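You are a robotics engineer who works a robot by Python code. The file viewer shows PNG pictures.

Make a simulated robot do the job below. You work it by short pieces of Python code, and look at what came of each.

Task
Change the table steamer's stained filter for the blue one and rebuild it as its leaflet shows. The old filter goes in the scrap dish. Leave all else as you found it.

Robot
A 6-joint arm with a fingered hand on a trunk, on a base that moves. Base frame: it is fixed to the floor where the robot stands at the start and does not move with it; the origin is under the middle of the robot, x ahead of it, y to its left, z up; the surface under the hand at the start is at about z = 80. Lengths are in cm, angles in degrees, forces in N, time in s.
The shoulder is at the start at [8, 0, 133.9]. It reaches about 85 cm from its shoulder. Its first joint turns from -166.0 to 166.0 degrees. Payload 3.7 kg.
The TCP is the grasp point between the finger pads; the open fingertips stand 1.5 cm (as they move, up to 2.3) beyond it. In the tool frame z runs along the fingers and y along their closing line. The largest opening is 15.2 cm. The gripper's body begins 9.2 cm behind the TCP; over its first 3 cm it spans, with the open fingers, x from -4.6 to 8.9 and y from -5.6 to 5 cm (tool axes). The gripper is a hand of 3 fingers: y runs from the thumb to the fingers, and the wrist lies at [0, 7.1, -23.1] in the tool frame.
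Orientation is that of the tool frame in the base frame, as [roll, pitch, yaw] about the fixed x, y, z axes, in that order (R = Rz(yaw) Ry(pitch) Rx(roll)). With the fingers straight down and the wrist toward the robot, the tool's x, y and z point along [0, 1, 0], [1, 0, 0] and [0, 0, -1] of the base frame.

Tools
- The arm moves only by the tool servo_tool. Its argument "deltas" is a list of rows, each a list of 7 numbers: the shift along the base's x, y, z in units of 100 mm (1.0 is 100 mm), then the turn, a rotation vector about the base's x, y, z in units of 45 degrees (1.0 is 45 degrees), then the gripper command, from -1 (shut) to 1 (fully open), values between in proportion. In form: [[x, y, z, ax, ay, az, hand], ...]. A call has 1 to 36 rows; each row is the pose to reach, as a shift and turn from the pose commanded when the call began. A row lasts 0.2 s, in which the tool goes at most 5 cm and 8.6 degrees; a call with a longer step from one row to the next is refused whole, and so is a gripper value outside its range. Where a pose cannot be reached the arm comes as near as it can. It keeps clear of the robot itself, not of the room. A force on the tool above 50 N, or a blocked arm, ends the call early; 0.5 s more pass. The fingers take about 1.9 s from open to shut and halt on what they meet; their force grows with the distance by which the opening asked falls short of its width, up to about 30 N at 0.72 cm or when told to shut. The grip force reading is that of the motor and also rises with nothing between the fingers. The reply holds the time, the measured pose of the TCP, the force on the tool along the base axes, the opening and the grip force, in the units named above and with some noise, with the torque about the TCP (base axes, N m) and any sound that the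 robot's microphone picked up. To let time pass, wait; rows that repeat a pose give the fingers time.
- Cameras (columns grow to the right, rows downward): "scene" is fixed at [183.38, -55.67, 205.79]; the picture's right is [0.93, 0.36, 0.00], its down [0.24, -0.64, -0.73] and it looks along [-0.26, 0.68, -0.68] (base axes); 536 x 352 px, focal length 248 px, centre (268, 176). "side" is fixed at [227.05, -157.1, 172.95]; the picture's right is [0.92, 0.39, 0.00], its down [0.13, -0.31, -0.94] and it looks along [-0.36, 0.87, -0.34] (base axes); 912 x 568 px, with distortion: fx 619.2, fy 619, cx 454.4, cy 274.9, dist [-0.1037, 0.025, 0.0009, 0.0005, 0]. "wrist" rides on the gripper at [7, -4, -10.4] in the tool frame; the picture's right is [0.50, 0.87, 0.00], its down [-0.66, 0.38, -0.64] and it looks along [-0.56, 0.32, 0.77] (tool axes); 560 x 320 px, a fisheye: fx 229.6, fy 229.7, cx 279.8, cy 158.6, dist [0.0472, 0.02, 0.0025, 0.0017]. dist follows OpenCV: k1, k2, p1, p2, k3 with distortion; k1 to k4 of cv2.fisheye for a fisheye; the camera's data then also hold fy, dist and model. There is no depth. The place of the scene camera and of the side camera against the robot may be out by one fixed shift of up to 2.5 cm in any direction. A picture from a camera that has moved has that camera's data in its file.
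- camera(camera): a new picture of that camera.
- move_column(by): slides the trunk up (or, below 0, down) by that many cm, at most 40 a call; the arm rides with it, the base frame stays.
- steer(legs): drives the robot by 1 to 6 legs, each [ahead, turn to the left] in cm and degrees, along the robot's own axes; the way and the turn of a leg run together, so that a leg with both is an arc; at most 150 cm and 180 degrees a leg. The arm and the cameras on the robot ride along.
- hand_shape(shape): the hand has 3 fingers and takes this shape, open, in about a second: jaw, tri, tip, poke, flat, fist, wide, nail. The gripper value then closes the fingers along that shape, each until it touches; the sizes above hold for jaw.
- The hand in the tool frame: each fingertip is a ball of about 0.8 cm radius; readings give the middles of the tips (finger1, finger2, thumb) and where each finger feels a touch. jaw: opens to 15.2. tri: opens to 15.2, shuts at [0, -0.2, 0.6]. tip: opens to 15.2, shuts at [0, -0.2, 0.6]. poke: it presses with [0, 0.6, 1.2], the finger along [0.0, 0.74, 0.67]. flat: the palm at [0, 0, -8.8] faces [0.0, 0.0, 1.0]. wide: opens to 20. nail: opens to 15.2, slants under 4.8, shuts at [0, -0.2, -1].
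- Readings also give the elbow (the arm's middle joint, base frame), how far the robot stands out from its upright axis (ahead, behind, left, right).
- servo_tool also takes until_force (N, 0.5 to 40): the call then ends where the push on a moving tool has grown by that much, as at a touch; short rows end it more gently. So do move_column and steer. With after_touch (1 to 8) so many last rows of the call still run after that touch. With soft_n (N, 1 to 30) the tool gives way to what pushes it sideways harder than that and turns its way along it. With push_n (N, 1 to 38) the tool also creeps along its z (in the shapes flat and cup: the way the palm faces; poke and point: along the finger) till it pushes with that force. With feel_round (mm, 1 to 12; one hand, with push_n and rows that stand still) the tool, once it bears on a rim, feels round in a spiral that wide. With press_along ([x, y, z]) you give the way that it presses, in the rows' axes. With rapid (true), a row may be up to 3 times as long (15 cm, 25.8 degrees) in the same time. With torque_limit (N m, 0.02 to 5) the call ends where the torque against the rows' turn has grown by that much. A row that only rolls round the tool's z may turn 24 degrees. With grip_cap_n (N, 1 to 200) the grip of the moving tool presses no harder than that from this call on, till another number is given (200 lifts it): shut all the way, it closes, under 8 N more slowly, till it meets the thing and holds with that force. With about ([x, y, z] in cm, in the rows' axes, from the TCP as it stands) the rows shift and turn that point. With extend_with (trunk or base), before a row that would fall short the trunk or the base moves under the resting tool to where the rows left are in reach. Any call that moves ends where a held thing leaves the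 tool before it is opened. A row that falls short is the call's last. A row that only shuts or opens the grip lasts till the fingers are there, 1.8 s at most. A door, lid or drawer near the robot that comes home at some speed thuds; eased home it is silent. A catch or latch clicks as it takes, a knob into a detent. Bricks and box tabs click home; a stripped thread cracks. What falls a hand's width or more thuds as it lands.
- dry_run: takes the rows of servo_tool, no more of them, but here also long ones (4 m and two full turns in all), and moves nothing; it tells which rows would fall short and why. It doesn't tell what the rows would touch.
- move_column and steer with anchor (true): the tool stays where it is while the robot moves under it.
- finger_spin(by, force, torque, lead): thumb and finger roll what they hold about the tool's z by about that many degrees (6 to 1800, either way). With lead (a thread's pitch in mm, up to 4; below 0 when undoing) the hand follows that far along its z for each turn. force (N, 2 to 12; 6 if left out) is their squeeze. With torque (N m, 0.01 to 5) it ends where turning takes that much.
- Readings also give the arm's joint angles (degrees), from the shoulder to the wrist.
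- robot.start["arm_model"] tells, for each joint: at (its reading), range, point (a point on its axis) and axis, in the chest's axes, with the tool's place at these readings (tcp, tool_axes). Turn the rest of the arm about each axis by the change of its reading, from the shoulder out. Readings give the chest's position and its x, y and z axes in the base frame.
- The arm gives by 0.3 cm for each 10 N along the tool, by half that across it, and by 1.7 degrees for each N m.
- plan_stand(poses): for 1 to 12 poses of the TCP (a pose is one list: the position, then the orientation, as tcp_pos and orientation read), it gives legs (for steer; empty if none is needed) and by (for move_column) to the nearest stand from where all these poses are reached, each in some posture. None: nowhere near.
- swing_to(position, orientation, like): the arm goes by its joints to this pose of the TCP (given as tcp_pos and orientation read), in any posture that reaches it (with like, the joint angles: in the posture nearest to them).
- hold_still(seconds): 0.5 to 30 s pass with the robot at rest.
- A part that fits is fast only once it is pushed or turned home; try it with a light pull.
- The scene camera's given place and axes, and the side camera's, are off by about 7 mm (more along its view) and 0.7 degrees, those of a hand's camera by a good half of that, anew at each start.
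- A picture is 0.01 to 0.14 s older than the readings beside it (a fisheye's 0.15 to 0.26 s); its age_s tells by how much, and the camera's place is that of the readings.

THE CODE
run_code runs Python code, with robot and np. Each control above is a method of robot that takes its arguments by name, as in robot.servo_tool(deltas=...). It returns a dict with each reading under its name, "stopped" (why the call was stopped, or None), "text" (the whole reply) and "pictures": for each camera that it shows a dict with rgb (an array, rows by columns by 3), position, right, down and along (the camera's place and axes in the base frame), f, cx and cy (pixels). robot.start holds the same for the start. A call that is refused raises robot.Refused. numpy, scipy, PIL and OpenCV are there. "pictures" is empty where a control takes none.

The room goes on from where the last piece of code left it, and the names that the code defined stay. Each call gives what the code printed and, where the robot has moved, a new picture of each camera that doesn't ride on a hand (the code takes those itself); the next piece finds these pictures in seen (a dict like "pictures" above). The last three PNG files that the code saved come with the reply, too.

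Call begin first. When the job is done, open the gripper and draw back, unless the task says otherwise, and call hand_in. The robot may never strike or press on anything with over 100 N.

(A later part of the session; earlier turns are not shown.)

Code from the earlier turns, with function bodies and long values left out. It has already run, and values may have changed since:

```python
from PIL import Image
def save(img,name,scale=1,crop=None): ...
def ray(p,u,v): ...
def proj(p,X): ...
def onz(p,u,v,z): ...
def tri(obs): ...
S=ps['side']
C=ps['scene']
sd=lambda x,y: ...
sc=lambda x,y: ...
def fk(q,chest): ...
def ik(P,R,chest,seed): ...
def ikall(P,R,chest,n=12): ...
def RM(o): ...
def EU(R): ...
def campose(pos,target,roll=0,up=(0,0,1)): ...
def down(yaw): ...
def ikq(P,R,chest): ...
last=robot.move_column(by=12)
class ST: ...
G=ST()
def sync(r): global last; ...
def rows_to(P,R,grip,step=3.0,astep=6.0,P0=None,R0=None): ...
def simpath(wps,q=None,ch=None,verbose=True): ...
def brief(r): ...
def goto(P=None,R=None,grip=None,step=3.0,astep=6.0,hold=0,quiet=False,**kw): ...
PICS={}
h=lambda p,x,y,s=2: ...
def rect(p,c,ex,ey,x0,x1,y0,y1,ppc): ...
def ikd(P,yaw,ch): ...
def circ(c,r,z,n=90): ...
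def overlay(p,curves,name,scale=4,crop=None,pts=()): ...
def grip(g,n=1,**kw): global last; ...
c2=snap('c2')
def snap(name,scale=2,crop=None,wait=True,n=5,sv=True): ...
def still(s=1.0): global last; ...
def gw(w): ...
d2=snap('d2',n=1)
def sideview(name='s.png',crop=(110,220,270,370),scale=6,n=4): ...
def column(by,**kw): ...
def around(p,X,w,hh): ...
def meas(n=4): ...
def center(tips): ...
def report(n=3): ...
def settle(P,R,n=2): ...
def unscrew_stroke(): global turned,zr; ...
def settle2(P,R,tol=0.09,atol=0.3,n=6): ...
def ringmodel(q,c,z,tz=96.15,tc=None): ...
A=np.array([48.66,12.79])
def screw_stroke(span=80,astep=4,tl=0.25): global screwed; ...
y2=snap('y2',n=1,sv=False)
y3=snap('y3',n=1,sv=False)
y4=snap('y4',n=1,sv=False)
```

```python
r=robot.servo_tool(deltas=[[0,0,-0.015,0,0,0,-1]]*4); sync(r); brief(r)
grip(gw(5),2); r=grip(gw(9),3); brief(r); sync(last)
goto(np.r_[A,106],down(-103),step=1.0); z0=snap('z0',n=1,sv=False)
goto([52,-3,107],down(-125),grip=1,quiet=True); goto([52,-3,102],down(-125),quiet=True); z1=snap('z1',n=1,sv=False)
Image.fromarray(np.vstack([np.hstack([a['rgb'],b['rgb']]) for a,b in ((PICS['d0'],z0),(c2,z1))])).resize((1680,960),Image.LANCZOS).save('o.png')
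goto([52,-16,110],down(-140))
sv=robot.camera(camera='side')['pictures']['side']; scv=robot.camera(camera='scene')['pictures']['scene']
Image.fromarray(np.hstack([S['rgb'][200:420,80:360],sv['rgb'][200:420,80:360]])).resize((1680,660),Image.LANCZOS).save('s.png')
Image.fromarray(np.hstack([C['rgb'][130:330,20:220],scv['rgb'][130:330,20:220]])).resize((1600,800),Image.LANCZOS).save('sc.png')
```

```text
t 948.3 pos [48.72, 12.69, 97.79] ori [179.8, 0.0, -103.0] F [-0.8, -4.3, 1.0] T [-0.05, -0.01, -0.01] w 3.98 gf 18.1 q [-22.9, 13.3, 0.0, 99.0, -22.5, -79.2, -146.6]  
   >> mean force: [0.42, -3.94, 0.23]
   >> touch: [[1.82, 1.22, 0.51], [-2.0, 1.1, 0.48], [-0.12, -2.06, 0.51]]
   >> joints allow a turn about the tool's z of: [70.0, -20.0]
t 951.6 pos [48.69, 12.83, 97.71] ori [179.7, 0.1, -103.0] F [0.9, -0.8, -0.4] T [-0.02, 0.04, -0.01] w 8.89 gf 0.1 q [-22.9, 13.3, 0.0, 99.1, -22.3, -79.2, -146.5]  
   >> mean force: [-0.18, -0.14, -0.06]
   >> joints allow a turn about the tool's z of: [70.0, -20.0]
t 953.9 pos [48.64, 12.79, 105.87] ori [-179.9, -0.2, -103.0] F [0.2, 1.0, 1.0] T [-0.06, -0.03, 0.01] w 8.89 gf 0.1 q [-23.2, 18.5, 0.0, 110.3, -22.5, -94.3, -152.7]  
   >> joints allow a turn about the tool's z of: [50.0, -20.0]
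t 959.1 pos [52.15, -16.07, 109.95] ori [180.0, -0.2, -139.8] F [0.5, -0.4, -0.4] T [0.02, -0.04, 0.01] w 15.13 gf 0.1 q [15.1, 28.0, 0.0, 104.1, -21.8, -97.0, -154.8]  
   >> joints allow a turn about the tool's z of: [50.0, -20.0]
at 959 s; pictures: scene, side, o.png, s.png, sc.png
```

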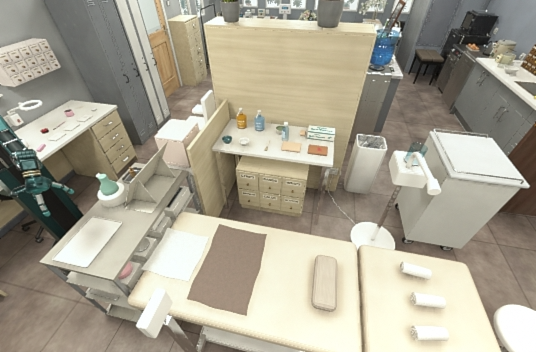

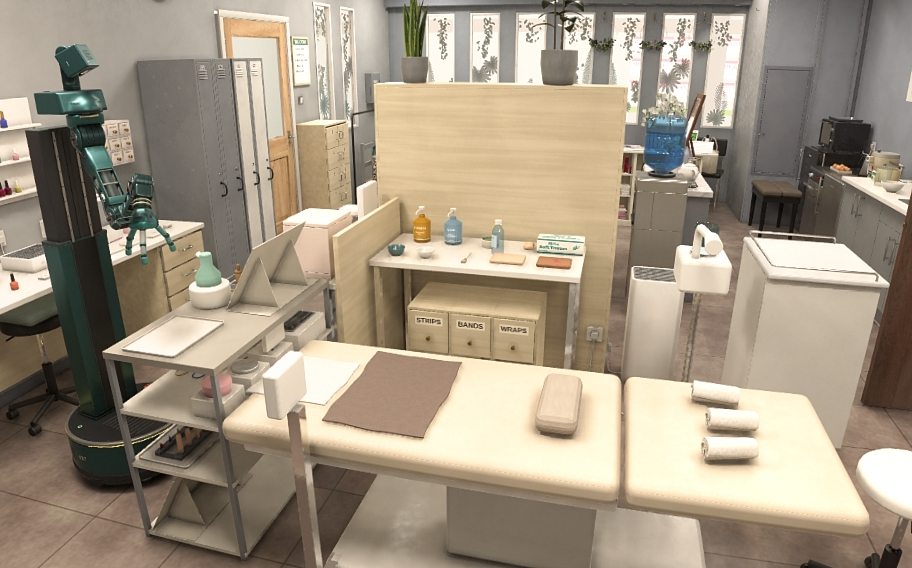

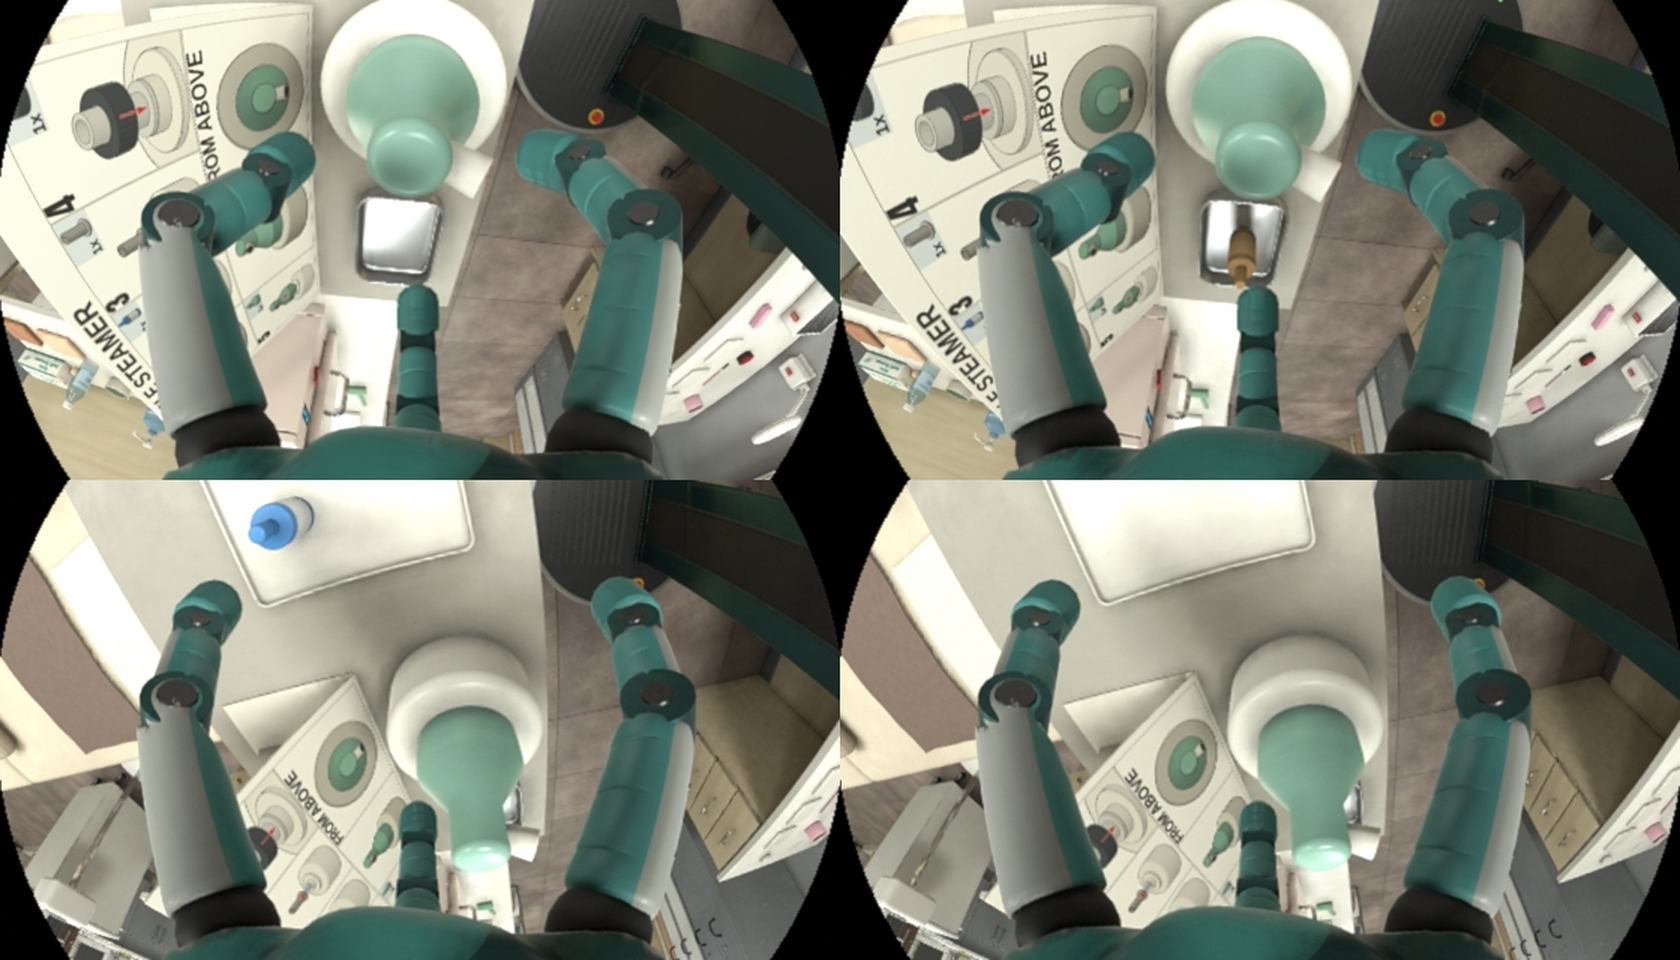

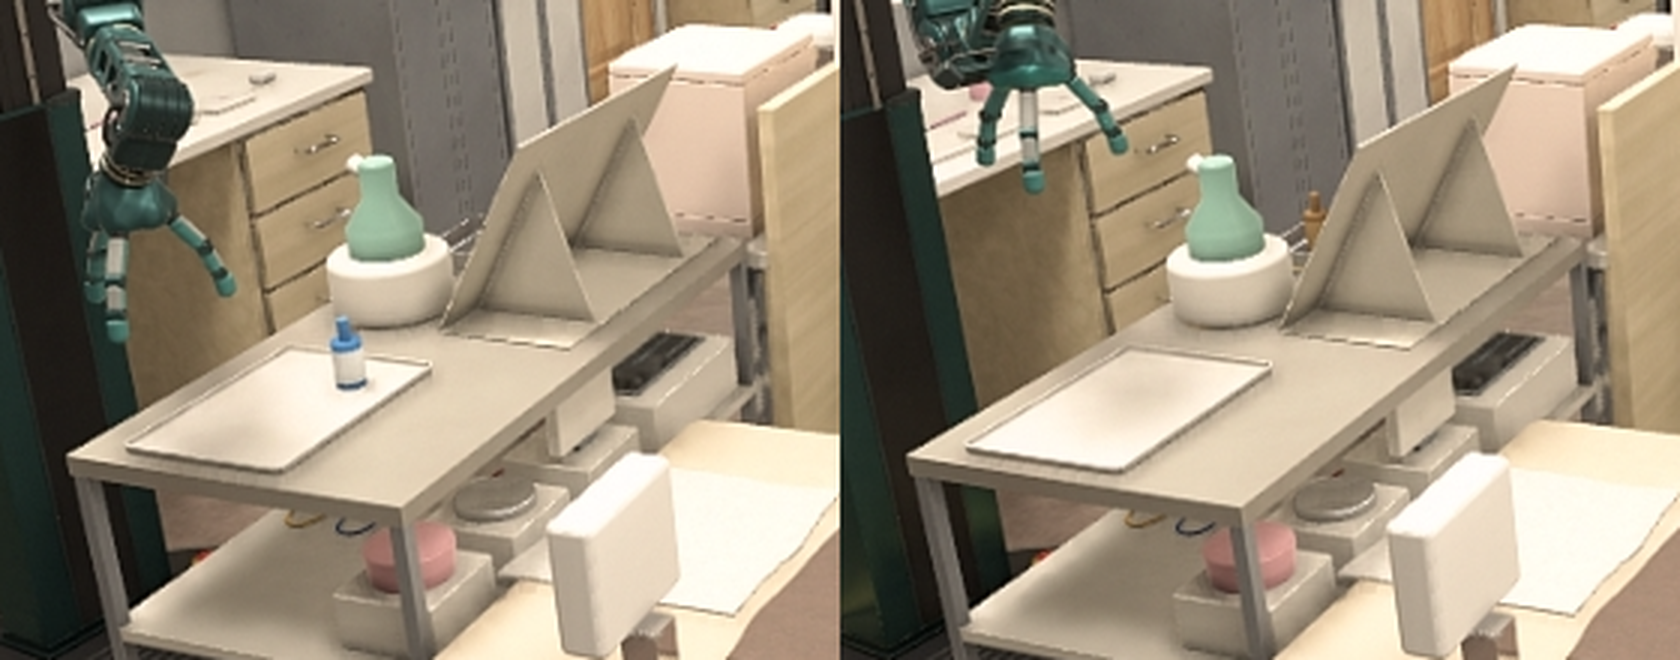

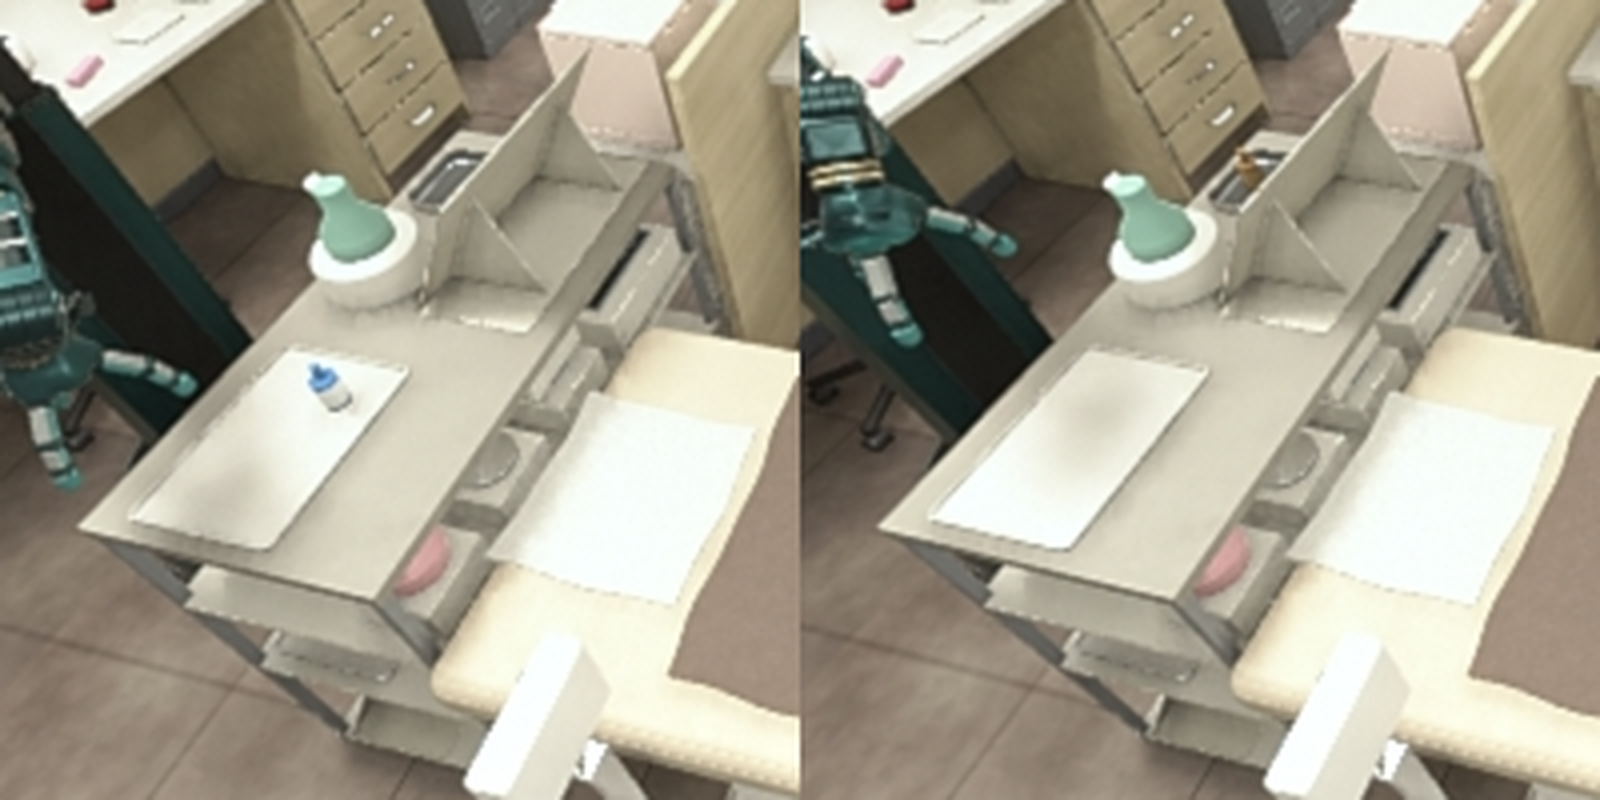

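Request:
hand_in()

```text
Handed in.
```

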